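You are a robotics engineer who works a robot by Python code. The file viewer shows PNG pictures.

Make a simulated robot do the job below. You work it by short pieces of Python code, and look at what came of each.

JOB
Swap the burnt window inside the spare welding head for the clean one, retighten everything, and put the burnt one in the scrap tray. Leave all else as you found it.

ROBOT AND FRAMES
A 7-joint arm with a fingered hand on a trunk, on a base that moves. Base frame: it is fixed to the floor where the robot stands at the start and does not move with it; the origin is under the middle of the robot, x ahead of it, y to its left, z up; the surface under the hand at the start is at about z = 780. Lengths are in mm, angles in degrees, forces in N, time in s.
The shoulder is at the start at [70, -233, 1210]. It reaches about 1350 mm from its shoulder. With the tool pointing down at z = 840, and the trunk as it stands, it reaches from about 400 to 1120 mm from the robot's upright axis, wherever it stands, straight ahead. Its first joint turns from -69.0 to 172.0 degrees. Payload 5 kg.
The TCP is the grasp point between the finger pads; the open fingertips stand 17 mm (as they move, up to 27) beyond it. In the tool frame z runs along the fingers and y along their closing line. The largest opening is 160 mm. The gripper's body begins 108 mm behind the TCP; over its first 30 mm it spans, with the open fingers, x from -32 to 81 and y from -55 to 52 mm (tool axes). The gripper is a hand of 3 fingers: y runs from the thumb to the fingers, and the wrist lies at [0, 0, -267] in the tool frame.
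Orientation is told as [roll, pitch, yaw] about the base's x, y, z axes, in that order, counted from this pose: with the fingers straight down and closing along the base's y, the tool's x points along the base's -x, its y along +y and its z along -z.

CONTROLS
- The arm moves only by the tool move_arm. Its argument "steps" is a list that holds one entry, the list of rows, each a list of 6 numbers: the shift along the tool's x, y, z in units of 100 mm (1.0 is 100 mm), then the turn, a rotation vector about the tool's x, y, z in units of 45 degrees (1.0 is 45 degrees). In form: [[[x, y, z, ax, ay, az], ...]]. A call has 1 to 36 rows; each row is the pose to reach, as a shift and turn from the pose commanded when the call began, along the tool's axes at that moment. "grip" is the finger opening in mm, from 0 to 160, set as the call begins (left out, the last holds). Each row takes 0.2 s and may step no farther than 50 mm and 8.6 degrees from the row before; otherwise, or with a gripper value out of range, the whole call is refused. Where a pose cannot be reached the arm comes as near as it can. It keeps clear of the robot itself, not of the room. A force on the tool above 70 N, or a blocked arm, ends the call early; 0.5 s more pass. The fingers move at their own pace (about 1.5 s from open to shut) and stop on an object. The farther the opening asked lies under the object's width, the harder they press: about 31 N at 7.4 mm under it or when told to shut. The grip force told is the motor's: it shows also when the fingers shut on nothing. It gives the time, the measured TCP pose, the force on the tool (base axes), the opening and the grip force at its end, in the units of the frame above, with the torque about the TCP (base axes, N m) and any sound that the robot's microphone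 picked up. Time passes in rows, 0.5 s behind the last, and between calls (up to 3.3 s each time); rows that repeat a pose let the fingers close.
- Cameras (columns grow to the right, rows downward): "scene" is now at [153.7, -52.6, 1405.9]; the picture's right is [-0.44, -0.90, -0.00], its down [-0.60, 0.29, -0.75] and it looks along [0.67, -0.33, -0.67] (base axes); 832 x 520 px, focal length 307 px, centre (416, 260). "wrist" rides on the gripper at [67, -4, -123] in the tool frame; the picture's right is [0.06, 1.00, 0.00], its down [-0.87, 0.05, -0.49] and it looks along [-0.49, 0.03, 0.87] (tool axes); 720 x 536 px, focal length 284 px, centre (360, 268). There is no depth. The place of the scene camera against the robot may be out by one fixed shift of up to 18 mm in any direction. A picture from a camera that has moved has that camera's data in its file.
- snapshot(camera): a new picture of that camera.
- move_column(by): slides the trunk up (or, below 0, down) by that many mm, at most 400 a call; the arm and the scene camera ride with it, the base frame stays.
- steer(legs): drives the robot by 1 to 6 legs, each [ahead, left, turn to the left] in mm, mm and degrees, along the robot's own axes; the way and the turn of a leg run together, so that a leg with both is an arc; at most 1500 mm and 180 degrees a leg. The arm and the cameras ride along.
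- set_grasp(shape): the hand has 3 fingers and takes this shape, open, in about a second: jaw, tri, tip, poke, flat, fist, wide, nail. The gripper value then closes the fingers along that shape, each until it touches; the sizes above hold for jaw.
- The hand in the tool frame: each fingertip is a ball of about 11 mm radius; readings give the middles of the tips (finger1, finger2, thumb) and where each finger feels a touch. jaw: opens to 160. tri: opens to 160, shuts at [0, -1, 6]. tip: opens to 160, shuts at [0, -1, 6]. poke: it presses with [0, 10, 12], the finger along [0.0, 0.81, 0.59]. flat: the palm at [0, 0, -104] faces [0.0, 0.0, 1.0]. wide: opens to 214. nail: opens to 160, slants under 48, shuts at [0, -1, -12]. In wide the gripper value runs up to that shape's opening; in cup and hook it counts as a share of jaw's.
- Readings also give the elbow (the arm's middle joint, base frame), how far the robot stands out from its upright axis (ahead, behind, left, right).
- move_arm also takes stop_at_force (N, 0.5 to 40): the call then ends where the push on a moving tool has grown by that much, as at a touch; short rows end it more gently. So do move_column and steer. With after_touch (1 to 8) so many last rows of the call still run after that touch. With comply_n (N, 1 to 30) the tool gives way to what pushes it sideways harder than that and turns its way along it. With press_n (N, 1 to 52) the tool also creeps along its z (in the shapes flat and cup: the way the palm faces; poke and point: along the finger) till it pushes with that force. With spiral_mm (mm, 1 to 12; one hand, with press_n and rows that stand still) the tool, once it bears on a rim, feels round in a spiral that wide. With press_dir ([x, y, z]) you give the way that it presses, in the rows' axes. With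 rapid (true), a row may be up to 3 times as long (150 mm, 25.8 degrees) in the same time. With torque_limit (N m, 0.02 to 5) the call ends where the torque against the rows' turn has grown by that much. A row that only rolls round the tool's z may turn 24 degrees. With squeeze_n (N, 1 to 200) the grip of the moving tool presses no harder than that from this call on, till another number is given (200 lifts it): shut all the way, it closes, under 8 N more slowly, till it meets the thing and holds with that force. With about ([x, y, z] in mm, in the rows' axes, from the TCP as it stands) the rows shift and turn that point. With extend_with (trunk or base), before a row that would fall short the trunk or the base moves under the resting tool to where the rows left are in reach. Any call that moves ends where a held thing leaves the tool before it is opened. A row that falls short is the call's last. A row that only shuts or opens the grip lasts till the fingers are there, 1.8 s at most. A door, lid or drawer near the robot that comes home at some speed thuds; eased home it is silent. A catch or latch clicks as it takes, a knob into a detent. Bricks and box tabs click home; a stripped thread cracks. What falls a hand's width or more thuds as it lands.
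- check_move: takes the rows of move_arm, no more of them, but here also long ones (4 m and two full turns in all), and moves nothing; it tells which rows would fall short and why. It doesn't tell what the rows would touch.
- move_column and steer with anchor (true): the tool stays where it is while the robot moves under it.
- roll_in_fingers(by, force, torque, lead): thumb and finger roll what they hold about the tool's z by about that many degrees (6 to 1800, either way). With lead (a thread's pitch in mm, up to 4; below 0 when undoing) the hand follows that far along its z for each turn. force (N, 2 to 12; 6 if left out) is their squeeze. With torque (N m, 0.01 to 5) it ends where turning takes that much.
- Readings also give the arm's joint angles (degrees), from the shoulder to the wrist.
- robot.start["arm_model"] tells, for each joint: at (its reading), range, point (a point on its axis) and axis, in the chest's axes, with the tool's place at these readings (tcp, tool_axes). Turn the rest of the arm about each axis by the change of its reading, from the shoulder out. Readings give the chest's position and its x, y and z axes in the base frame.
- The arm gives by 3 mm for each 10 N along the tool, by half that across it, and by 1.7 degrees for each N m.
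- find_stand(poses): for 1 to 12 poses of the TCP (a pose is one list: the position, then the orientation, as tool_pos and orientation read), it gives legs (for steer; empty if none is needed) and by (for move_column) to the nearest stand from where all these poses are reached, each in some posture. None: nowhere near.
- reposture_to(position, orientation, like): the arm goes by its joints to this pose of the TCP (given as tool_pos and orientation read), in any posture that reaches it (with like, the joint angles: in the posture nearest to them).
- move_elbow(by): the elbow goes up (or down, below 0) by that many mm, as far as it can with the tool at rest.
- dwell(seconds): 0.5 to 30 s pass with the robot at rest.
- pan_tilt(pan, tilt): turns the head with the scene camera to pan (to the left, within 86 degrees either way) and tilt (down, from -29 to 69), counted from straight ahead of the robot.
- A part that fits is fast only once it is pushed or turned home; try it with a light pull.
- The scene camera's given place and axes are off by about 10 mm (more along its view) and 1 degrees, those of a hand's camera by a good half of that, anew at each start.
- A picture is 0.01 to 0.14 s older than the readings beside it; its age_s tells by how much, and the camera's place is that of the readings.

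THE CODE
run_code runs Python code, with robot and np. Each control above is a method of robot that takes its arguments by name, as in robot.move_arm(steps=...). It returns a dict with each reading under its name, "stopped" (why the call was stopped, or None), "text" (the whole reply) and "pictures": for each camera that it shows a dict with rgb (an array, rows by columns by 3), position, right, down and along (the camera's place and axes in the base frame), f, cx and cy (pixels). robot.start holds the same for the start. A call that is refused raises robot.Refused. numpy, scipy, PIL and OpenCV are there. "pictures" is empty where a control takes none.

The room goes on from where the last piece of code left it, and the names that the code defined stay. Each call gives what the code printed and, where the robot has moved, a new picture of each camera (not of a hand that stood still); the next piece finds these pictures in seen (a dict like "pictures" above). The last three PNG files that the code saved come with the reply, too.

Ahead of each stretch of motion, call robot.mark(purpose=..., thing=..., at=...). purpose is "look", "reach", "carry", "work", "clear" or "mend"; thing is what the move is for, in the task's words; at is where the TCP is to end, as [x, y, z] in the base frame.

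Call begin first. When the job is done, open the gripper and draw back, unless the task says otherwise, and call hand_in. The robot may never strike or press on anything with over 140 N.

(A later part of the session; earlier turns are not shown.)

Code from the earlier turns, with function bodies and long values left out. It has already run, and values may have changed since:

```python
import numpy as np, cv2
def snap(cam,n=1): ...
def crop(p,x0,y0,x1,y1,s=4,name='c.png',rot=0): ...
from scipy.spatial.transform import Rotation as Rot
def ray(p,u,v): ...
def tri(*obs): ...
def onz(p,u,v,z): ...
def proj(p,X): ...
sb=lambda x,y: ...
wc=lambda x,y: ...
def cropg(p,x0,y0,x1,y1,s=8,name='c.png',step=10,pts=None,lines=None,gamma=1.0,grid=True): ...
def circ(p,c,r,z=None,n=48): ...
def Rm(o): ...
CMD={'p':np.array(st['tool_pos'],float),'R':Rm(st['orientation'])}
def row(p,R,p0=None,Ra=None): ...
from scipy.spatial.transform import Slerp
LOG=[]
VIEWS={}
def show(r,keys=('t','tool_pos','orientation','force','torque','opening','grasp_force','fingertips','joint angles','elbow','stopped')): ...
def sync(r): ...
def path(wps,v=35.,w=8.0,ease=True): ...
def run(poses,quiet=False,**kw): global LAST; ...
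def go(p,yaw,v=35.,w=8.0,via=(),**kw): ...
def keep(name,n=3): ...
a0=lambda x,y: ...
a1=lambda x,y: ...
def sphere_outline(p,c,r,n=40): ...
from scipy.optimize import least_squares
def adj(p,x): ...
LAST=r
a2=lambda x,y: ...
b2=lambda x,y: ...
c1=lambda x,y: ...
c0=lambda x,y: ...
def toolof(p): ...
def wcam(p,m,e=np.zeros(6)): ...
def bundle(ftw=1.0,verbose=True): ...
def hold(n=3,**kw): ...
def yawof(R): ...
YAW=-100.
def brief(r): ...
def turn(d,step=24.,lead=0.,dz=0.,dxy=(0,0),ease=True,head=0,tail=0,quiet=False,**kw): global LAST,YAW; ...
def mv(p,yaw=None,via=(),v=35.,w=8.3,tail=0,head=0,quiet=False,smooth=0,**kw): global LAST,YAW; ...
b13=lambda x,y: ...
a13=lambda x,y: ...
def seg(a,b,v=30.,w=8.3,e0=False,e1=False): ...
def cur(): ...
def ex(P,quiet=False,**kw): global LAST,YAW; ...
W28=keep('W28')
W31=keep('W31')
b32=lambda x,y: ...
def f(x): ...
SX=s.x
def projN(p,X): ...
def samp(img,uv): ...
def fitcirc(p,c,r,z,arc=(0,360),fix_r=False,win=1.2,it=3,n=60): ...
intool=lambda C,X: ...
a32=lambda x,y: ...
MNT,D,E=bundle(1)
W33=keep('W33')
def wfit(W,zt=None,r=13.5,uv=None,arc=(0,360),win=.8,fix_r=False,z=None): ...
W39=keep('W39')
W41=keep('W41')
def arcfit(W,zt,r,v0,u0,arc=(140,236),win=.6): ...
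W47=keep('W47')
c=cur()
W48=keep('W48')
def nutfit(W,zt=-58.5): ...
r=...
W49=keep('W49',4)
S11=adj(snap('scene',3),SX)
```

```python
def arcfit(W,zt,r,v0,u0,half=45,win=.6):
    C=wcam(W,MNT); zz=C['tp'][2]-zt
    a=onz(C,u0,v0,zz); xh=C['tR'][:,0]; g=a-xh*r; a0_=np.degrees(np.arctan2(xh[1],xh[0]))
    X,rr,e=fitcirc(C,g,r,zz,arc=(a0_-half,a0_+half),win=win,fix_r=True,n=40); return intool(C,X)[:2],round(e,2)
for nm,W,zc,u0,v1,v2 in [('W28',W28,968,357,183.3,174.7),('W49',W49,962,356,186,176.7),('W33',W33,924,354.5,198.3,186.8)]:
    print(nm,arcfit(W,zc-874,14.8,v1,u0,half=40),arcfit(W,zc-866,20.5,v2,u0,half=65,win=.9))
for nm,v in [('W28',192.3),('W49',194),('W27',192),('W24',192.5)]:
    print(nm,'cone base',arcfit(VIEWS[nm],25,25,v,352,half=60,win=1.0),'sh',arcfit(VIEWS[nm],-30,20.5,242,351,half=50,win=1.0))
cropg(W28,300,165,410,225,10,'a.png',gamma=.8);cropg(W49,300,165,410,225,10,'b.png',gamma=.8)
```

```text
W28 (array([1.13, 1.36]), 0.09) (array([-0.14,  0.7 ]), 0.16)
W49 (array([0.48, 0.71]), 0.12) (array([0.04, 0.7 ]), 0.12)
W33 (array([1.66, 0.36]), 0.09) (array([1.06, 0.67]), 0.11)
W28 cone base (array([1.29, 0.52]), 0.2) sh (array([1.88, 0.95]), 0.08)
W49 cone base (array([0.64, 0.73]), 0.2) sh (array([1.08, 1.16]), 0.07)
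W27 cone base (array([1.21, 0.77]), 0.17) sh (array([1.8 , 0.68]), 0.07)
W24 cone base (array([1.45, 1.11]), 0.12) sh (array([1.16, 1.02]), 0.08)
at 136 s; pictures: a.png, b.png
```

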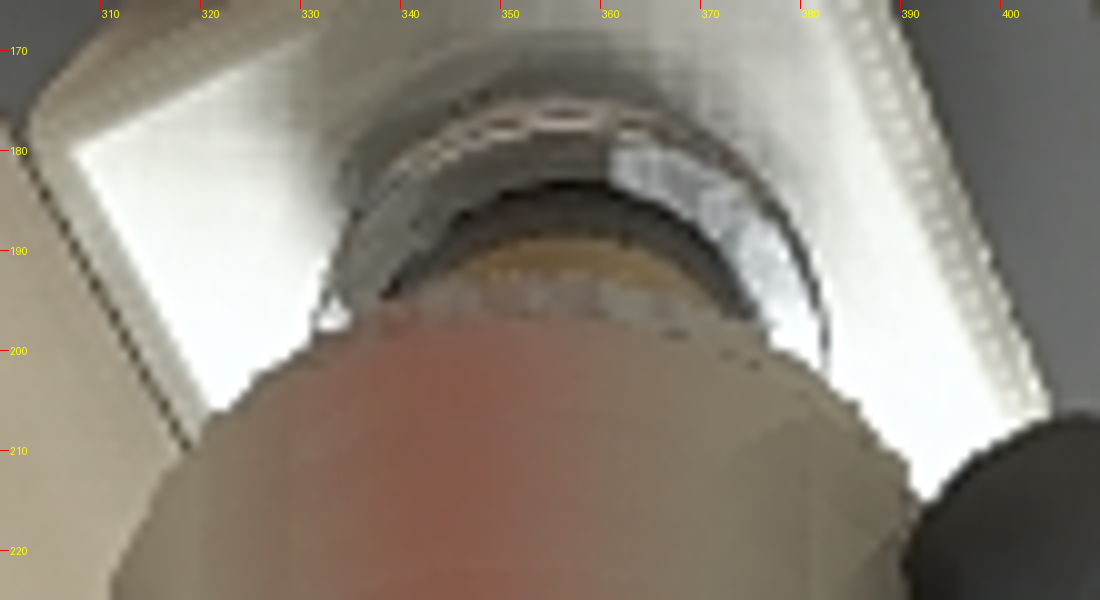

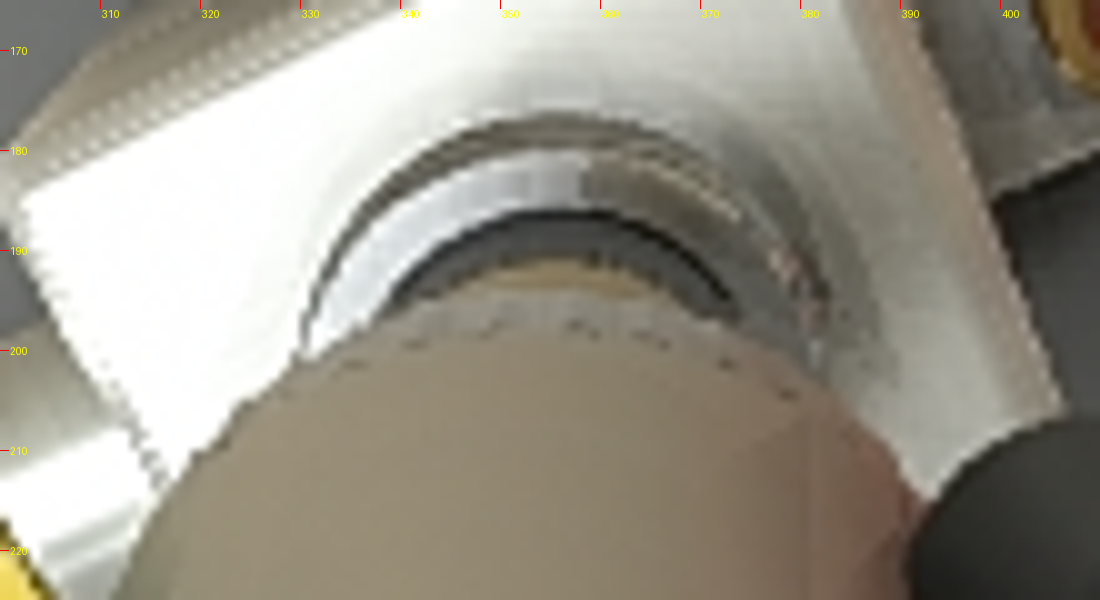

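```python
c=cur()
a=np.array([c[0],c[1],910,c[3]]); b=np.array([c[0],c[1],893,c[3]])
r=ex(seg(c,a,v=5)+seg(a,b,v=1.25),stop_at_force=3.0); print(r['fingertips'],r.get('touch'),CMD['p'])
W50=keep('W50',3)
print(wfit(W50,-59.5,12.4,(351.3,335.5),win=.8))
cropg(W50,250,170,450,370,4,'a.png',gamma=.6)
```

```text
t 140.9 p [747.6, -225.2, 897.9] o [0.2, 0.2, 159.1] F [-0.3, 1.4, -1.0]  T [0.0, 0.0, -0.01] op 40.2 24.8 J7 -91.2 stop stopped in row 22: the force on the tool changed by as much as was asked; the commanded pose now lies on the row's line, as far along as the tool got {}
[[15.2, 28.1, 6.2], [-14.5, 27.5, 6.1], [0.2, -33.4, 4.7]] [[12.9, 21.1, 6.7], [-11.8, 21.9, 7.6], [-1.1, -24.1, 4.9]] [ 748.6 -225.8  897.9]
(array([  1.56,   0.88, -59.49]), np.float64(12.311986322177045), 0.08890147883196775)
at 141 s; pictures: scene, wrist, a.png
```

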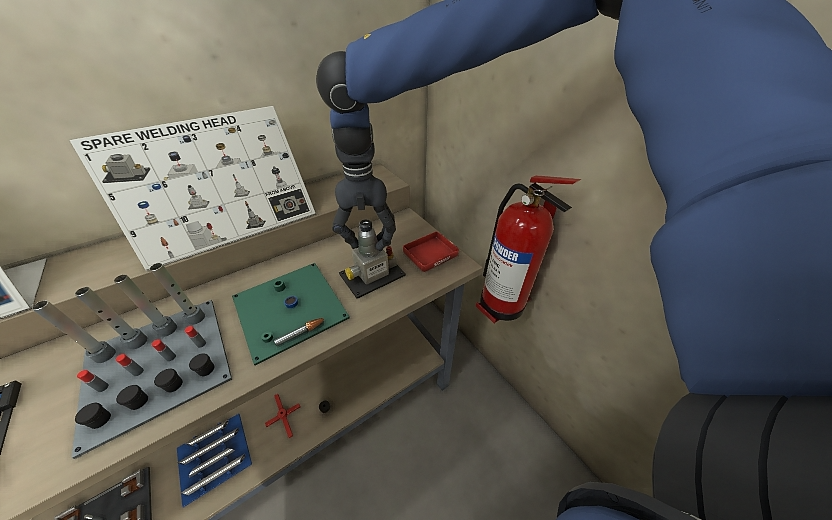

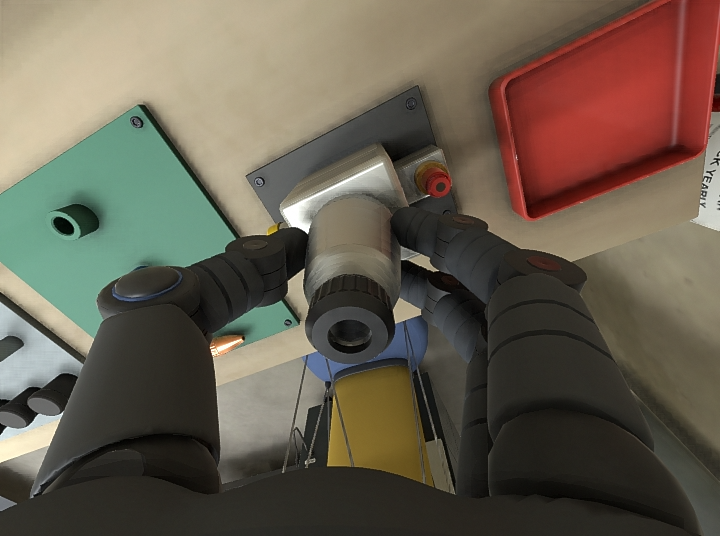

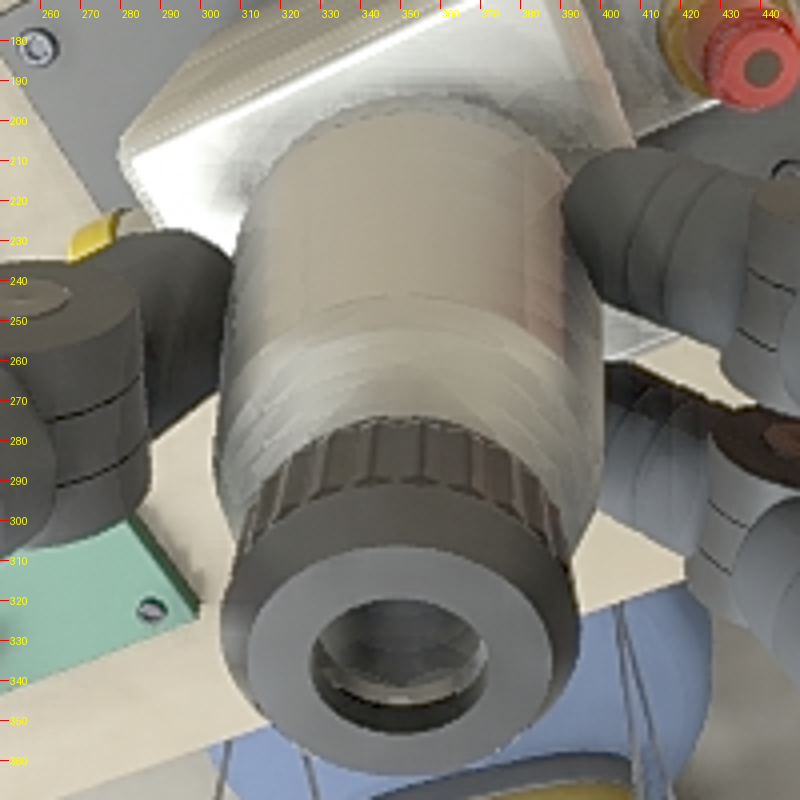

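```python
robot.mark(purpose='work',thing='cone: screw on and tighten',at=[748.5,-224,892])
r=turn(0,dz=-1.8,tail=2)
y0=YAW
r=turn(-254,step=20,lead=1.9,tail=3,torque_limit=0.2); CT_=y0-YAW
W51=keep('W51'); print(CT_,CMD['p'],r['fingertips'],wfit(W51,-59.5,12.4,(350.5,335.5),win=.8),toolof(W51)[0])
cropg(W51,250,170,450,370,4,'a.png',gamma=.6)
```

```text
t 141.5 p [747.7, -225.1, 897.7] o [0.3, 0.2, 159.0] F [-1.7, 0.0, 3.3] [-1.5, 0.05, 3.24] T [-0.03, -0.03, 0.02] op 40.6 25.1 J7 -91.2 stop None {}
t 145.0 p [746.5, -224.4, 896.2] o [0.1, -0.3, -95.0] F [0.1, 2.8, 5.0] [-0.24, 2.83, 3.55] T [-0.01, -0.01, 0.01] op 39.5 25.2 J7 161.6 stop None {}
254 [ 748.6  -225.8   894.76] [[15.6, 28.0, 5.9], [-14.5, 27.5, 6.1], [0.2, -33.3, 4.4]] (array([  1.15,   0.64, -59.51]), np.float64(12.25300282384746), 0.05535944252832703) [ 747.73 -223.49  897.49]
at 145 s; pictures: scene, wrist, a.png
```

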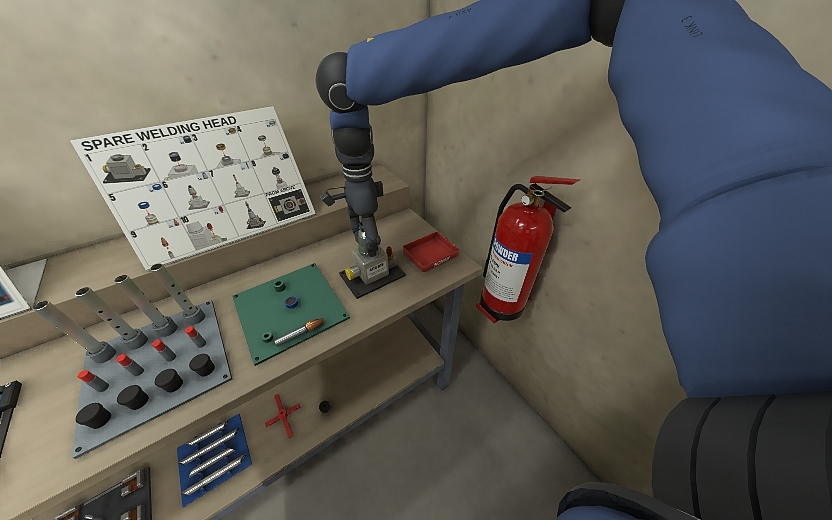

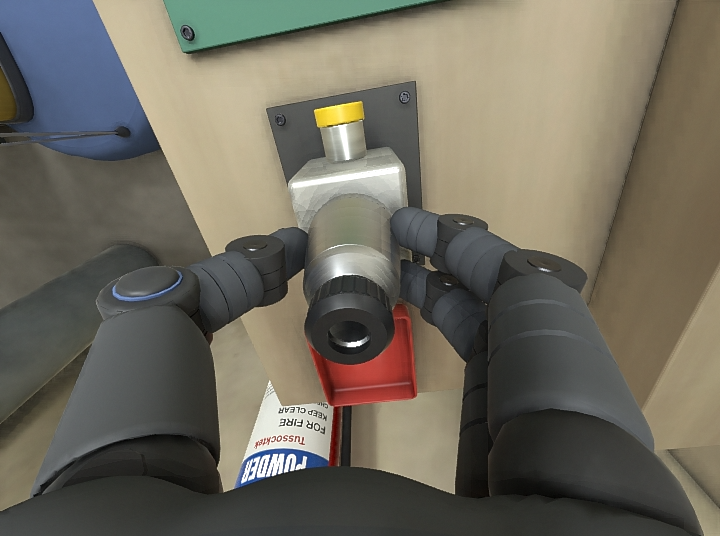

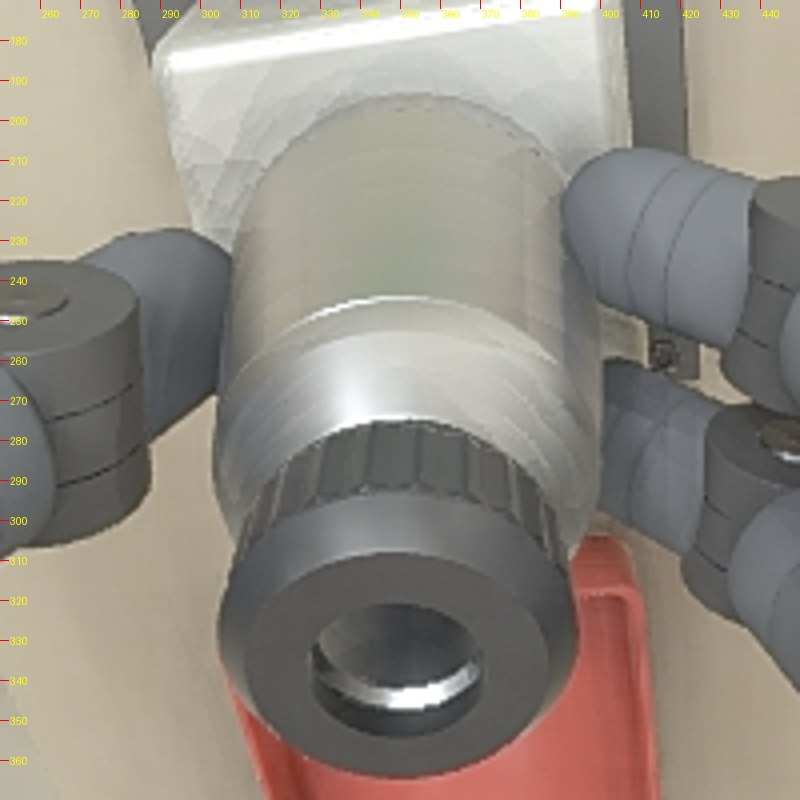

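```python
def stroke_cw(z,total=328,op=58,sq=25,lead=1.9,tl=0.2,step=22,dxy=(0,0),back=None):
    back=total if back is None else back
    turn(back,step=23.5,head=1,dz=z-CMD['p'][2],dxy=dxy,grip=op,quiet=True)
    r=hold(2,grip=0,squeeze_n=sq,quiet=True); print('grip',r['opening'],r['grasp_force'],r['mean force'],r.get('touch'))
    y0=YAW; r=turn(-total,step=step,lead=lead,dz=-0.4,tail=2,torque_limit=tl)
    return r,y0-YAW
r,d=stroke_cw(896.3,dxy=(-0.1,0.3)); CT_+=d; print(CT_,CMD['p'])
if not r['stopped']:
    r,d=stroke_cw(894.8); CT_+=d; print(CT_,CMD['p'])
W52=keep('W52'); print(wfit(W52,-59.5,12.4,(349.5,335.5),win=.8),toolof(W52)[0])
cropg(W52,250,170,450,370,4,'a.png',gamma=.6)
```

```text
grip 40.7 25.0 [-0.15, 0.2, 0.09] [[10.3, 20.9, 6.6], [-11.1, 21.7, 7.0], [0.5, -24.1, 4.7]]
t 156.2 p [747.9, -223.3, 895.9] o [-0.1, -0.1, -95.2] F [-1.1, 2.0, -0.3] [-1.56, 1.8, 1.38] T [0.03, 0.03, 0.04] op 40.7 25.2 J7 161.3 stop None {}
582 [ 748.5  -225.5   894.17]
grip 40.0 24.8 [-0.16, 0.23, -0.02] [[11.4, 21.4, 6.7], [-11.7, 21.0, 7.7], [-0.3, -23.9, 4.6]]
t 166.6 p [747.9, -225.6, 893.7] o [0.1, 0.0, -95.4] F [-2.7, 1.6, 1.2] [-2.46, 1.14, 1.91] T [-0.01, -0.01, 0.02] op 39.6 25.6 J7 161.5 stop None {}
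910 [ 748.5  -225.5   892.67]
(array([  1.41,   0.71, -59.5 ]), np.float64(12.340435410717514), 0.08191929209209015) [ 747.64 -223.17  894.15]
at 167 s; pictures: scene, wrist, a.png
```

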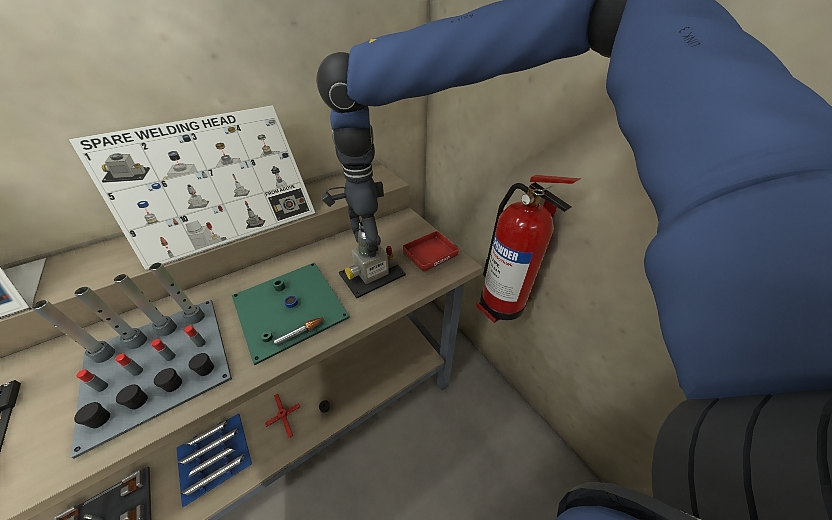

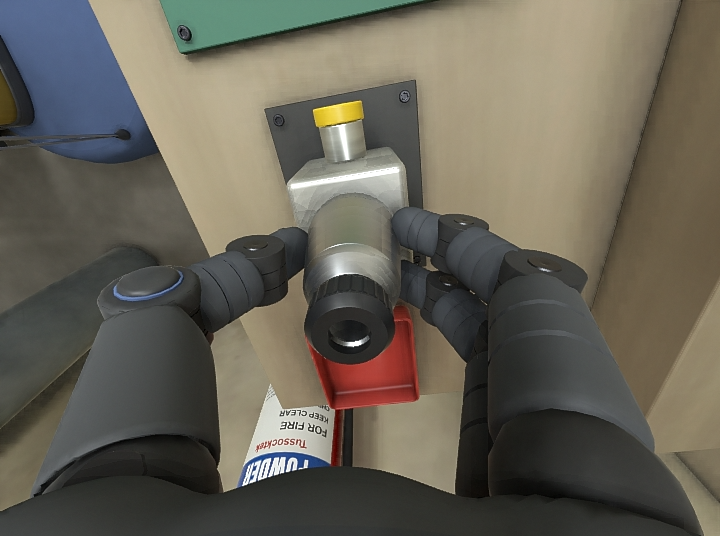

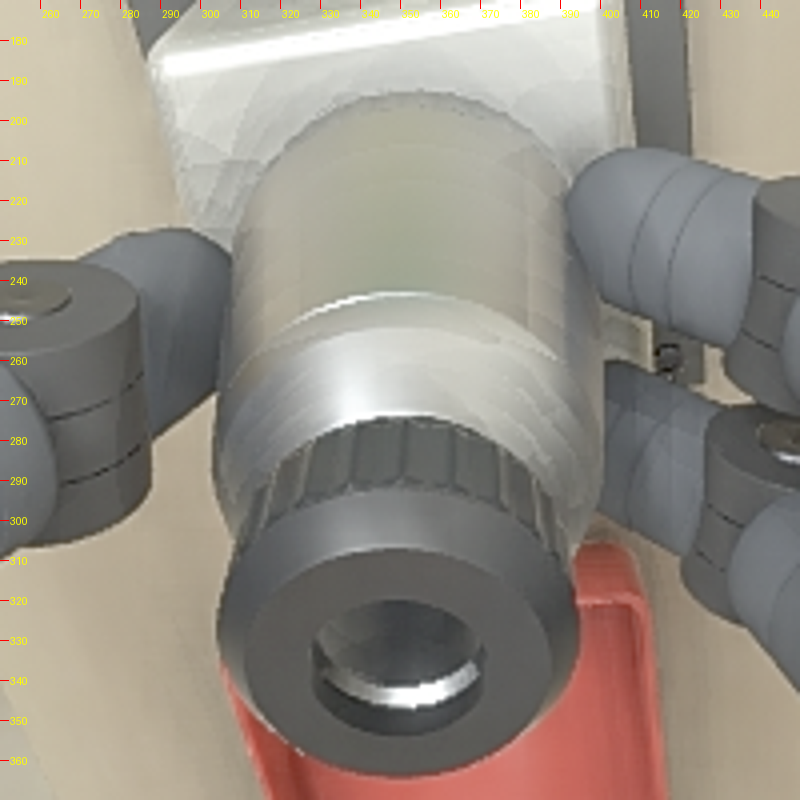

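```python
r,d=stroke_cw(893.4,total=240,back=300,sq=31,tl=0.14,step=9,dxy=(-0.2,0.1)); CT_+=d; print(CT_,CMD['p'],YAW)
print(r['text'])
W53=keep('W53'); print(wfit(W53,-59.5,12.4,(349.5,334),win=.8),toolof(W53)[0])
```

```text
grip 39.2 30.3 [-0.14, 0.42, 0.2] [[11.3, 20.7, 7.2], [-12.5, 20.9, 7.3], [0.0, -23.7, 5.1]]
t 178.0 p [747.8, -224.2, 894.1] o [0.1, -0.1, 43.2] F [-0.4, 2.3, 1.0]  T [0.05, 0.04, -0.26] op 39.1 31.7 J7 23.1 stop stopped in row 21: the torque grew by the amount asked; the commanded pose is now the measured one {}
1071.8 [ 748.3  -225.4   892.28] 43.2
t: 178.0
tool_pos: [747.8, -224.2, 894.1]
orientation: [0.1, -0.1, 43.2]
force: [-0.4, 2.3, 1.0]
torque: [0.05, 0.04, -0.26]
opening: 39.1
grasp_force: 31.7
shape: tri
fingertips: [[14.6, 26.5, 6.4], [-14.2, 27.6, 6.2], [0.5, -32.9, 3.9]]
touch: [[11.2, 20.3, 7.0], [-11.6, 21.4, 7.3], [-0.6, -23.9, 4.4]]
joint angles: [113.0, 38.4, -117.9, 107.2, -72.2, 13.1, 23.1]
elbow: [500.1, -555.0, 1374.6]
joints allow a turn about the tool's z of: [150.0, -200.0]
trunk travel left (down, up): [-600.0, 340.0]
robot x, y, heading: [-2.8, -1.7, -0.1]
stands out: [816.0, 280.0, 280.0, 656.0]
chest position: [5.5, -4.1, 1209.3]
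chest axes: [[1.0, 0.0, -0.0045], [0.0, 1.0, 0.0036], [0.0045, -0.0036, 1.0]]
head pan, tilt: [-26.0, 41.4]
stopped in row 21: the torque grew by the amount asked; the commanded pose is now the measured one
(array([  1.64,   0.7 , -59.5 ]), np.float64(12.296628023953543), 0.07005800233286319) [ 748.9  -222.43  893.19]
at 178 s; pictures: scene, wrist
```

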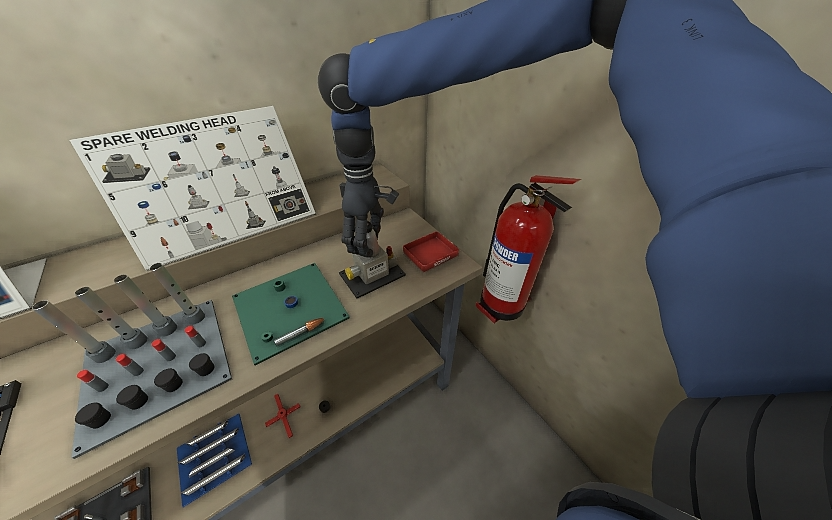

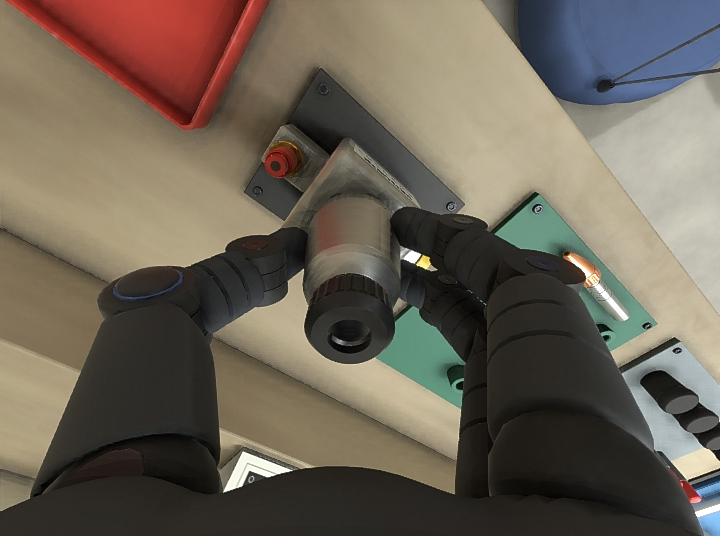

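```python
tq=[]
for i in range(10):
    r=turn(-5 if (not tq or tq[-1]<0.36) else -3,step=2.5); tq.append(r['torque'][2])
    if tq[-1]>=0.46 or r.get('heard'): break
print(tq,YAW)
W54=keep('W54'); print(wfit(W54,-59.5,12.4,(349.5,334),win=.8),toolof(W54)[0])
cropg(W53,280,230,420,370,5,'a.png',gamma=.5);cropg(W54,280,230,420,370,5,'b.png',gamma=.5)
```

```text
t 178.8 p [747.7, -224.2, 894.2] o [0.1, 0.2, 39.3] F [0.4, 2.8, -0.8]  T [0.07, 0.07, 0.3] op 39.1 30.5 J7 27.1 stop None {}
t 179.6 p [747.8, -224.3, 894.1] o [0.2, -0.1, 34.4] F [0.4, 1.8, 1.5]  T [0.07, 0.03, 0.34] op 39.1 30.8 J7 31.9 stop None {}
t 180.4 p [747.8, -224.2, 894.1] o [0.2, 0.1, 29.8] F [-2.0, 0.7, 1.4]  T [0.05, 0.04, 0.93] op 39.1 31.2 J7 36.4 stop None {}
[0.3, 0.34, 0.93] 28.200000000000003
(array([  1.79,   0.51, -59.49]), np.float64(12.290233712920465), 0.049545216483191545) [ 749.15 -222.84  893.72]
at 180 s; pictures: scene, wrist, a.png, b.png
```

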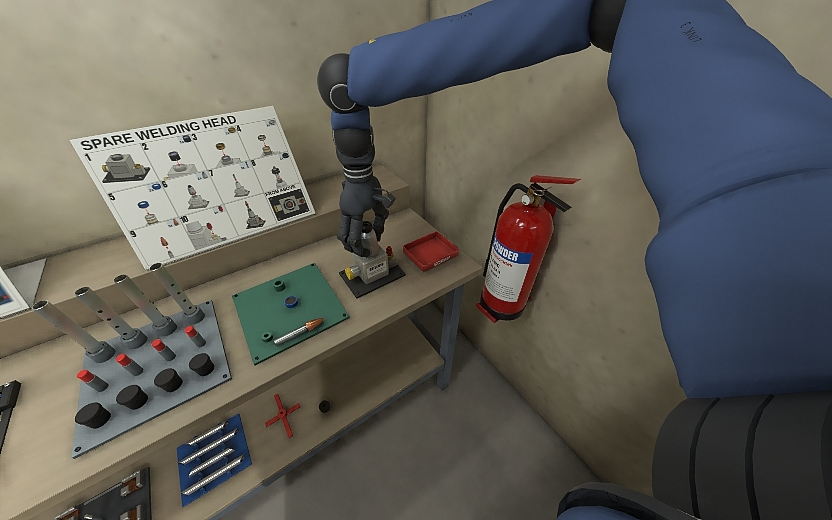

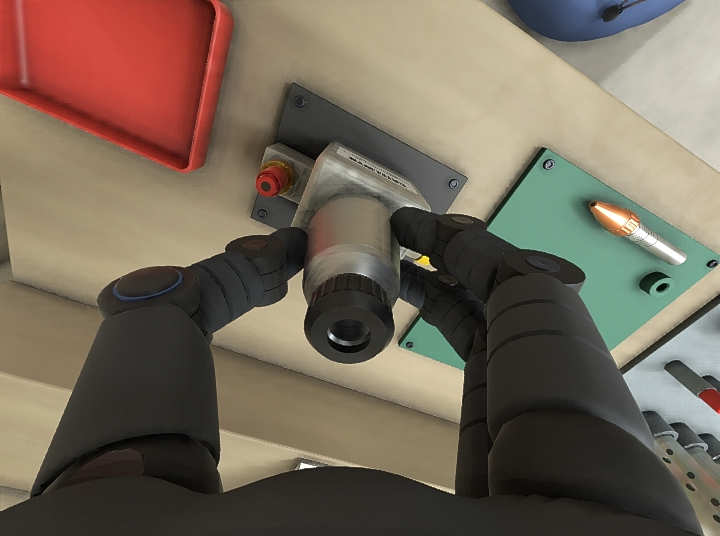

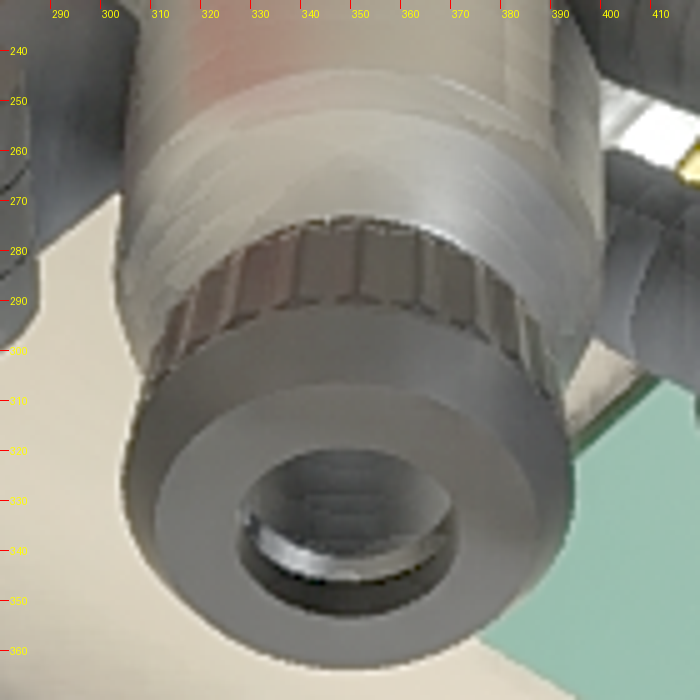

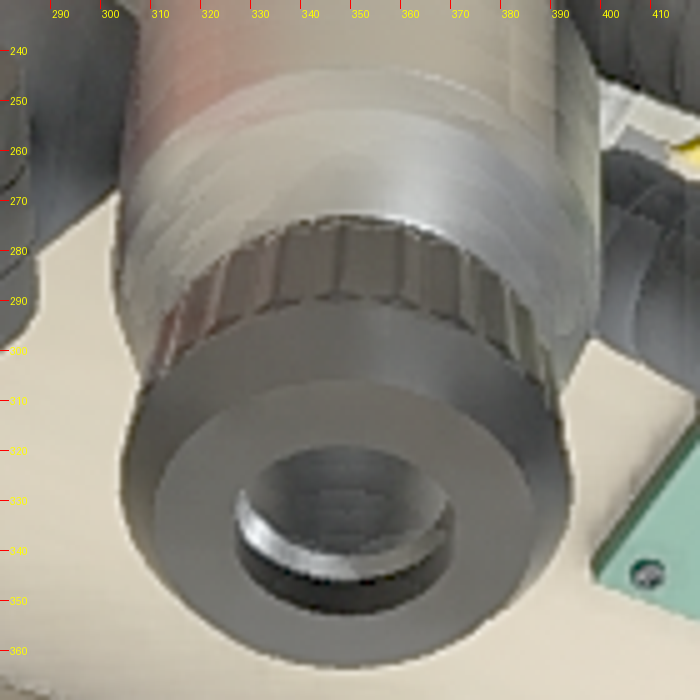

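```python
AM=robot.start['arm_model']; q0=np.array(AM['at']); PT=np.array(AM['point']); AXS=np.array(AM['axis']); AXS=AXS/np.linalg.norm(AXS,axis=1)[:,None]; RNG=np.array(AM['range'])
TA=np.array(AM['tool_axes']); 
def chest(r): return np.array(r['chest position']),np.array(r['chest axes']).T
def fk(q,ch=None):
    cp,cR=chest(LAST) if ch is None else ch
    R=np.eye(3);t=np.zeros(3);pts=[]
    for i in range(7):
        pts.append(cp+cR@(R@PT[i]+t))
        Ri=Rot.from_rotvec(AXS[i]*np.radians(q[i]-q0[i])).as_matrix()
        t=t+R@(PT[i]-Ri@PT[i]); R=R@Ri
    return cp+cR@(R@np.array(AM['tcp'])+t),cR@R@TA.T,np.array(pts)
for r in (LOG[5],LOG[-1],LOG[40]):
    p,R,pts=fk(r['joint angles'],chest(r)); print(p-r['tool_pos'],np.degrees(Rot.from_matrix(R.T@Rm(r['orientation'])).magnitude()),pts[3]-r['elbow'])
def ik(p,R,qs,qref=None,w=0.02):
    qref=np.array(qs) if qref is None else qref
    def f(q):
        pp,RR,_=fk(q); return np.r_[pp-p,Rot.from_matrix(RR@R.T).as_rotvec(degrees=True)*5,w*(q-qref)]
    s=least_squares(f,np.clip(qs,RNG[:,0]+2.1,RNG[:,1]-2.1),bounds=(RNG[:,0]+2,RNG[:,1]-2)); return s.x,np.linalg.norm(s.fun[:6])
def Rh(az):
    z=np.array([np.cos(np.radians(az)),np.sin(np.radians(az)),0]);x=np.array([0,0,1.]);return np.c_[x,np.cross(z,x),z]
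qn=np.array(LAST['joint angles'])
qp,e=ik(np.array([639,-5,806.]),Rm([0,0,96]),qn); print('pick',qp.round(),e,fk(qp)[2][3])
for az in (-90,-60,-30,0,30,60):
    q=qp.copy(); pa=np.array([639,-5,900.]); pb=np.array([748,-223,1020.]); sl=Slerp([0,1],Rot.from_matrix([Rm([0,0,96]),Rh(az)])); emax=0;ymin=0
    for t in np.linspace(0,1,12):
        q,e=ik(pa+(pb-pa)*t,sl([t]).as_matrix()[0],q); emax=max(e,emax); ymin=min(ymin,fk(q)[2][3][1])
    print(az,q.round(),round(emax,1),'elbow',fk(q)[2][3].round(),round(ymin),'J5',fk(q)[2][4].round())
    print('   ',robot.check_move(steps=[[row([748,-225,1010],CMD['R']),row([639,-5,900],Rm([0,0,96])),row(pb,Rh(az)),row(pb-[0,0,45],Rh(az))]])['text'].split('\n')[:-1])
```

```text
[-3.86  3.68  4.12] 0.27438788115231655 [ 0.86 -1.27 -1.3 ]
[-4.2   3.02  3.75] 0.30129341660474174 [ 1.44 -0.5   1.97]
[-4.99  3.8   3.32] 0.3209858797659778 [0.66 0.77 0.65]
pick [ 106.   20. -117.  115.  -64.    5.   -3.] 0.003697074406671835 [ 593.35 -389.58 1346.56]
-90 [ 136.  -15. -145.  116.  -82.   21.   -7.] 179.7 elbow [ 465.  -66. 1574.] -402 J5 [ 554.  114. 1198.]
    ['would fall short: row 3, 4 (row 3: joint 3, 5 at its end (1 is at the shoulder); short by 103.0 mm and 37.0 degrees; no clear posture reaches the last pose from here; it does with the base -141.0 mm ahead and 141.0 to the left and the trunk moved by 300.0; with extend_with the robot looks for a place from which the rows are in reach)']
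-60 [ 137.  -16. -145.  124.  -82.    2.  -11.] 130.2 elbow [ 456.  -58. 1580.] -402 J5 [ 506.   92. 1185.]
    ['would fall short: row 3, 4 (row 3: joint 3, 5 at its end (1 is at the shoulder); short by 75.0 mm and 28.0 degrees; no clear posture reaches the last pose from here; it does with the base 0.0 mm ahead and 100.0 to the left and the trunk moved by 150.0; it does with the tool turned by [-9.0, -5.0, 11.0] degrees about the base axes; with extend_with the robot looks for a place from which the rows are in reach)']
-30 [ 135.   -3. -145.  132.  -82.  -29.  -23.] 118.6 elbow [ 485. -182. 1587.] -402 J5 [ 499.    0. 1202.]
    ['would fall short: row 3, 4 (row 3: joint 3, 5 at its end (1 is at the shoulder); short by 70.0 mm and 28.0 degrees; another posture of the arm reaches the last pose; with extend_with the robot looks for a place from which the rows are in reach)']
0 [ 115.   36. -141.  138.  -55. -100.  -86.] 46.6 elbow [ 505. -547. 1381.] -622 J5 [ 498. -216. 1112.]
    ['would fall short: row 3, 4 (row 3: joint 3, 5 at its end (1 is at the shoulder); short by 89.0 mm and 41.0 degrees; another posture of the arm reaches the last pose; with extend_with the robot looks for a place from which the rows are in reach)']
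30 [ 113.   31. -145.  139.  -82. -113.  -55.] 87.4 elbow [ 538. -502. 1372.] -502 J5 [ 487. -200. 1076.]
    ['every row is in reach']
60 [ 111.   65. -145.  110.   37.   26. -170.] 78.2 elbow [ 320. -734. 1274.] -754 J5 [ 597. -533. 1021.]
    ['every row is in reach']
at 180 s; pictures: scene, wrist
```

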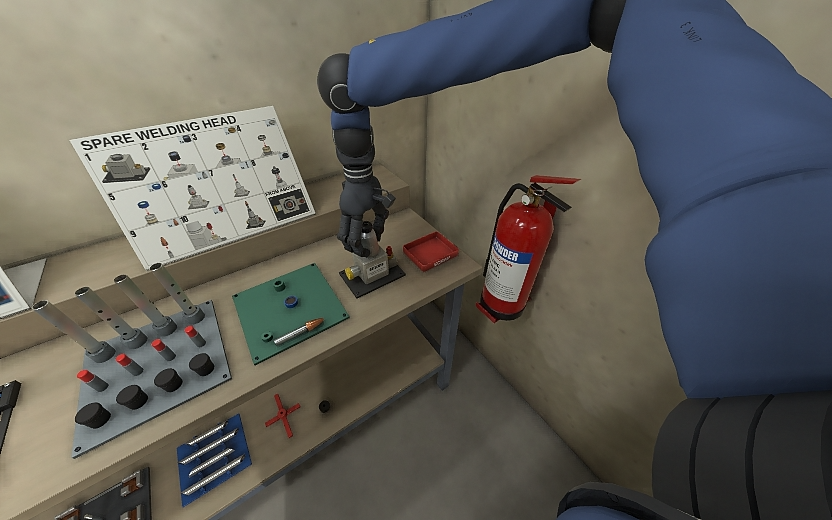

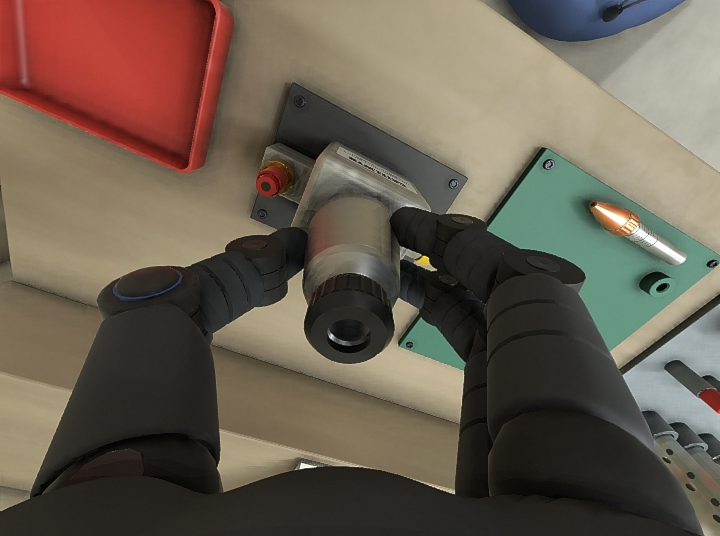

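```python
import time
def rotm(a,t):
    K=np.array([[0,-a[2],a[1]],[a[2],0,-a[0]],[-a[1],a[0],0]]); return np.eye(3)+np.sin(t)*K+(1-np.cos(t))*K@K
TCP0=np.array(AM['tcp'])
def fkj(q,cp,cR):
    R=np.eye(3);t=np.zeros(3);pts=np.zeros((7,3));ax=np.zeros((7,3))
    for i in range(7):
        pts[i]=cp+cR@(R@PT[i]+t); ax[i]=cR@R@AXS[i]
        Ri=rotm(AXS[i],np.radians(q[i]-q0[i])); t=t+R@(PT[i]-Ri@PT[i]); R=R@Ri
    p=cp+cR@(R@TCP0+t); J=np.r_[np.cross(ax,p-pts).T,ax.T*250]*np.pi/180
    return p,cR@R@TA.T,pts,J
def ikf(p,R,q,cp,cR,it=60,mid=0.0):
    q=q.copy()
    for k in range(it):
        pp,RR,pts,J=fkj(q,cp,cR); e=np.r_[p-pp,Rot.from_matrix(R@RR.T).as_rotvec()*250]
        if np.linalg.norm(e)<.3: break
        dq=J.T@np.linalg.solve(J@J.T+0.3*np.eye(6),e); dq*=min(1,25/np.abs(dq).max())
        q=np.clip(q+dq,RNG[:,0]+1,RNG[:,1]-1)
    return q,np.linalg.norm(e),pts
cp,cR=chest(LAST); rng=np.random.default_rng(0); t0=time.time()
def sols(p,R,cp,n=30):
    out=[]
    for i in range(n):
        q,e,pts=ikf(p,R,rng.uniform(RNG[:,0]+10,RNG[:,1]-10),cp,cR,it=40)
        if e<1: out.append((min(np.min(q-RNG[:,0]),np.min(RNG[:,1]-q)),q,pts))
    return sorted(out,key=lambda a:-a[0])
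for sh in ([0,0,0],[-150,150,0],[-100,300,0]):
  for az in (-30,0,30,60):
    o=sols(np.array([748,-223,995.]),Rh(az),cp+sh,n=24)
    print(sh,az,len(o))
    seen_=set()
    for m,q,pts in o:
        key=(q[2]>0,q[5]>0,pts[3][2]>1150)
        if key in seen_: continue
        seen_.add(key); print('     m',round(m),q.round(),'elbow',pts[3].round(),'J5',pts[4].round())
print(time.time()-t0)
```

```text
[0, 0, 0] -30 3
     m 12 [  6. -11. -23. 130.  61. -22.  43.] elbow [ 166. -109.  669.] J5 [455. -23. 971.]
[0, 0, 0] 0 11
     m 7 [ 40.  51. -77. 137.  75. -50.  98.] elbow [ 323. -648.  925.] J5 [ 420. -234.  924.]
     m 7 [ 102.   43. -126.  137.  -72. -104.  -82.] elbow [ 499. -591. 1277.] J5 [ 504. -211. 1086.]
     m 7 [ -0. -16.  10. 137. -15. -46.  85.] elbow [106. -81. 669.] J5 [ 416. -217.  927.]
[0, 0, 0] 30 13
     m 13 [ 10.   2.  28. 131. -71. -26. 135.] elbow [ 202. -268.  664.] J5 [ 458. -424.  966.]
     m 13 [  94.   70. -132.  131.   41.  -22.  155.] elbow [ 288. -752. 1198.] J5 [ 457. -428.  980.]
     m 12 [ 59.  74. -89. 132.  28. -21. 152.] elbow [ 232. -763. 1111.] J5 [ 456. -426.  979.]
[0, 0, 0] 60 8
     m 26 [ 12.  36.   8. 116. -58.  13. 143.] elbow [ 200. -568.  776.] J5 [ 554. -525. 1008.]
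     m 17 [ 18.  65. -26. 117. -16.  20. 155.] elbow [ 181. -735.  980.] J5 [ 545. -516. 1009.]
     m 1 [ 110.   68. -146.  117.   34.   18.  170.] elbow [ 295. -747. 1257.] J5 [ 545. -518. 1000.]
[-150, 150, 0] -30 12
     m 19 [ 23.  19. -26. 114.  65. -42.  71.] elbow [ 160. -247.  727.] J5 [466. -37. 936.]
     m 16 [  88.   50. -105.  115.  -48.  -99. -117.] elbow [ 307. -492. 1189.] J5 [ 508. -133. 1078.]
     m 14 [ 18.  -9.   1. 116.  38. -32.  58.] elbow [125.   3. 693.] J5 [461. -27. 953.]
[-150, 150, 0] 0 10
     m 26 [ 26.  58. -40. 118.  22. -40. 140.] elbow [  85. -545.  933.] J5 [ 409. -270.  956.]
     m 18 [ 17.  -5.  26. 118. -32. -42. 100.] elbow [119. -49. 684.] J5 [ 411. -234.  933.]
     m 17 [  80.   66. -111.  118.   44.  -46.  155.] elbow [ 174. -582. 1152.] J5 [ 415. -285.  967.]
     m 3 [ 107.  -20.  130.  116.   71.  -90. -109.] elbow [ 441.   83. 1342.] J5 [ 480. -254. 1084.]
[-150, 150, 0] 30 6
     m 36 [ 15.  31.  13. 107. -47.  -9. 136.] elbow [  83. -376.  757.] J5 [ 441. -412.  985.]
     m 14 [ 27.  67. -36. 109.   1.  -1. 158.] elbow [  54. -592. 1010.] J5 [ 436. -405.  994.]
[-150, 150, 0] 60 8
     m 29 [ 29.  48.  -7.  86. -55.  31. 135.] elbow [ 140. -496.  896.] J5 [ 545. -507. 1029.]
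     m 1 [ 103.   63. -140.   88.   44.   35. -171.] elbow [ 199. -571. 1244.] J5 [ 530. -495.  987.]
     m 1 [ 33.  30.  17.  81. -83.  13. 123.] elbow [ 209. -374.  824.] J5 [ 559. -528. 1013.]
[-100, 300, 0] -30 11
     m 26 [ 14.  37. -18. 118.  52. -49.  93.] elbow [ 115. -261.  776.] J5 [461. -62. 924.]
     m 24 [ 13.   3.  12. 120.  24. -41.  74.] elbow [136.  29. 673.] J5 [464. -39. 936.]
     m 6 [ 113.   51. -141.  117.  -70.  -91.  -75.] elbow [ 326. -353. 1330.] J5 [ 530.  -70. 1086.]
[-100, 300, 0] 0 13
     m 28 [ 16.   8.  37. 116. -48. -35. 118.] elbow [149. -30. 685.] J5 [ 404. -248.  948.]
     m 20 [  4.  70. -18. 117.  16. -28. 152.] elbow [  20. -455. 1005.] J5 [ 398. -262.  975.]
     m 11 [ 61.  82. -89. 117.  33. -31. 161.] elbow [  75. -483. 1152.] J5 [ 400. -269.  980.]
     m 5 [ 98. -18. 121. 117.  16. -98. -46.] elbow [ 510.  214. 1270.] J5 [ 494. -157. 1062.]
[-100, 300, 0] 30 5
     m 30 [  6.  45.  19. 103. -43.   8. 142.] elbow [  48. -338.  827.] J5 [ 431. -395. 1003.]
     m 10 [ 20.  24.  38.  99. -74.  -7. 129.] elbow [ 172. -181.  746.] J5 [ 439. -409.  987.]
     m 3 [ 26.  83. -46. 104.  15.  13. 169.] elbow [  36. -487. 1134.] J5 [ 427. -384.  999.]
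     m 1 [ 54.  84. -78. 104.  20.  13. 171.] elbow [  48. -489. 1163.] J5 [ 427. -385.  998.]
[-100, 300, 0] 60 3
     m 30 [ 26.  59.  -8.  79. -54.  46. 132.] elbow [ 131. -414.  965.] J5 [ 542. -487. 1046.]
     m 7 [ 102.   71. -139.   80.   49.   48. -165.] elbow [ 178. -456. 1224.] J5 [ 524. -474.  977.]
7.546139240264893
at 180 s; pictures: none, as the robot has not moved
```

```python
def family(p,R,cp,qs):
    """walk the null space both ways from qs"""
    q,e,pts=ikf(p,R,np.array(qs,float),cp,cR,it=80)
    if e>1: return []
    out=[(q,pts)]
    for sg in (1,-1):
        qq=q.copy(); nprev=None
        for k in range(25):
            J=fkj(qq,cp,cR)[3]; n=np.linalg.svd(J)[2][-1]
            n=n*sg*np.sign(n[2]) if nprev is None else n*np.sign(n@nprev); nprev=n
            q2,e,pts=ikf(p,R,np.clip(qq+4*n,RNG[:,0]+1,RNG[:,1]-1),cp,cR,it=10)
            if e>1 or np.linalg.norm(q2-qq)<1: break
            qq=q2; out.append((qq,pts))
    return out
marg=lambda q:min(np.min(q-RNG[:,0]),np.min(RNG[:,1]-q))
for sh in ([0,0,0],[0,0,120],[0,0,240],[0,0,-150],[-120,0,0],[-120,120,0],[0,150,0],[0,150,150]):
  for az in (-45,-30,-15,0,15):
    o=[]
    for qs in ([102,43,-126,137,-72,-104,-82],[88,50,-105,115,-48,-99,-117],[80,30,-110,125,-70,-70,-90]):
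        o=family(np.array([748,-223,995.]),Rh(az),cp+sh,qs)
        if o: break
    o=[(marg(q),q,pts) for q,pts in o if pts[3][1]>-570]
    if o:
        m,q,pts=max(o,key=lambda a:a[0]); print(sh,az,'m',round(m),q.round(),'elbow',pts[3].round(),'J5',pts[4].round())
```

```text
[0, 0, 0] -15 m 6 [ 109.   36. -141.  136.   -9. -109. -129.] elbow [ 523. -544. 1336.] J5 [ 506. -216. 1064.]
[0, 0, 0] 0 m 7 [ 109.   38. -136.  137.  -62. -103.  -83.] elbow [ 511. -562. 1329.] J5 [ 503. -212. 1086.]
[0, 0, 120] 0 m 3 [  99.   31. -144.  128.  -59. -112.  -76.] elbow [ 562. -503. 1378.] J5 [ 516. -202. 1080.]
[0, 0, -150] -15 m 3 [  42.   35.  -30.  141.  -67. -104. -158.] elbow [ 413. -536.  732.] J5 [ 490. -242. 1030.]
[0, 0, -150] 0 m 1 [ 135.   38. -146.  143.  -39.  -86. -100.] elbow [ 415. -561. 1360.] J5 [ 475. -239. 1088.]
[-120, 0, 0] -30 m 5 [  95.   37. -121.  118.    1. -110. -153.] elbow [ 420. -542. 1232.] J5 [ 506. -174. 1036.]
[-120, 0, 0] -15 m 18 [ 104.   38. -129.  122.  -26.  -97. -122.] elbow [ 402. -557. 1298.] J5 [ 488. -205. 1074.]
[-120, 120, 0] -30 m 14 [ 104.   45. -132.  120.   -3. -101. -143.] elbow [ 360. -492. 1284.] J5 [ 496. -163. 1050.]
[-120, 120, 0] -15 m 11 [ 109.   40. -135.  121.  -73.  -93.  -72.] elbow [ 383. -451. 1333.] J5 [ 503. -127. 1084.]
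[0, 150, 0] -30 m 5 [ 109.   50. -141.  134.   -9. -110. -134.] elbow [ 440. -495. 1309.] J5 [ 514. -159. 1059.]
[0, 150, 0] -15 m 9 [  97.   58. -118.  135.  -74. -103.  -87.] elbow [ 399. -540. 1229.] J5 [ 513. -155. 1087.]
[0, 150, 150] -15 m 3 [  96.   43. -143.  124.  -57. -112.  -78.] elbow [ 497. -450. 1377.] J5 [ 529. -145. 1081.]
at 180 s; pictures: none, as the robot has not moved
```

```python
qa,e,_=ikf(np.array([639,-5,900.]),Rm([0,0,96]),qp,cp,cR); print(qa.round())
for az,qs in ((0,[109,38,-136,137,-62,-103,-83]),(-8,[109,38,-138,137,-40,-105,-100]),(8,[105,38,-136,137,-62,-103,-83])):
    qb,e,pts=ikf(np.array([748,-223,1030.]),Rh(az),np.array(qs,float),cp,cR); print(az,qb.round(),round(e,1),pts[3].round())
    rows=[row([748,-225,1010],CMD['R']),row([639,-5,900],Rm([0,0,96]))]
    for t in np.linspace(0,1,9)[1:]:
        p,R,pts,_=fkj(qa+(qb-qa)*t,cp,cR); rows.append(row(p,R))
        if az==0: print('   ',p.round(),R[:,0].round(2),R[:,2].round(2),pts[3].round())
    rows.append(row([748,-223,985],Rh(az)))
    print(robot.check_move(steps=[rows])['text'].split('\n')[:-1])
cropg(W41,80,110,330,240,6,'a.png',gamma=.8); cropg(W39,230,0,570,80,4,'b.png',gamma=.8)
```

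```text
[ 113.   21. -113.  117.  -68.   13.   -2.]
0 [ 112.   40. -134.  139.  -62. -100.  -86.] 0.3 [ 494. -575. 1353.]
    [682. -38. 884.] [ 0.27 -0.96  0.06] [ 0.21 -0.01 -0.98] [ 563. -425. 1402.]
    [720. -70. 880.] [ 0.4  -0.89  0.19] [ 0.4  -0.01 -0.92] [ 556. -448. 1396.]
    [ 750. -100.  887.] [ 0.49 -0.8   0.36] [ 0.57 -0.02 -0.82] [ 548. -470. 1389.]
    [ 771. -129.  902.] [ 0.5  -0.67  0.54] [ 0.72 -0.02 -0.69] [ 539. -492. 1383.]
    [ 782. -155.  926.] [ 0.45 -0.52  0.72] [ 0.84 -0.02 -0.54] [ 529. -513. 1376.]
    [ 782. -180.  957.] [ 0.34 -0.36  0.87] [ 0.93 -0.01 -0.37] [ 519. -534. 1368.]
    [ 771. -202.  992.] [ 0.18 -0.18  0.97] [ 0.98 -0.   -0.19] [ 507. -555. 1361.]
    [ 748. -223. 1030.] [-0. -0.  1.] [1. 0. 0.] [ 494. -575. 1353.]
['every row is in reach']
-8 [ 109.   43. -132.  139.  -34. -102. -116.] 0.1 [ 484. -596. 1327.]
['every row is in reach']
8 [ 117.   32. -146.  138.  -80. -103.  -57.] 0.2 [ 520. -509. 1406.]
['every row is in reach']
at 180 s; pictures: scene, wrist, a.png, b.png
```

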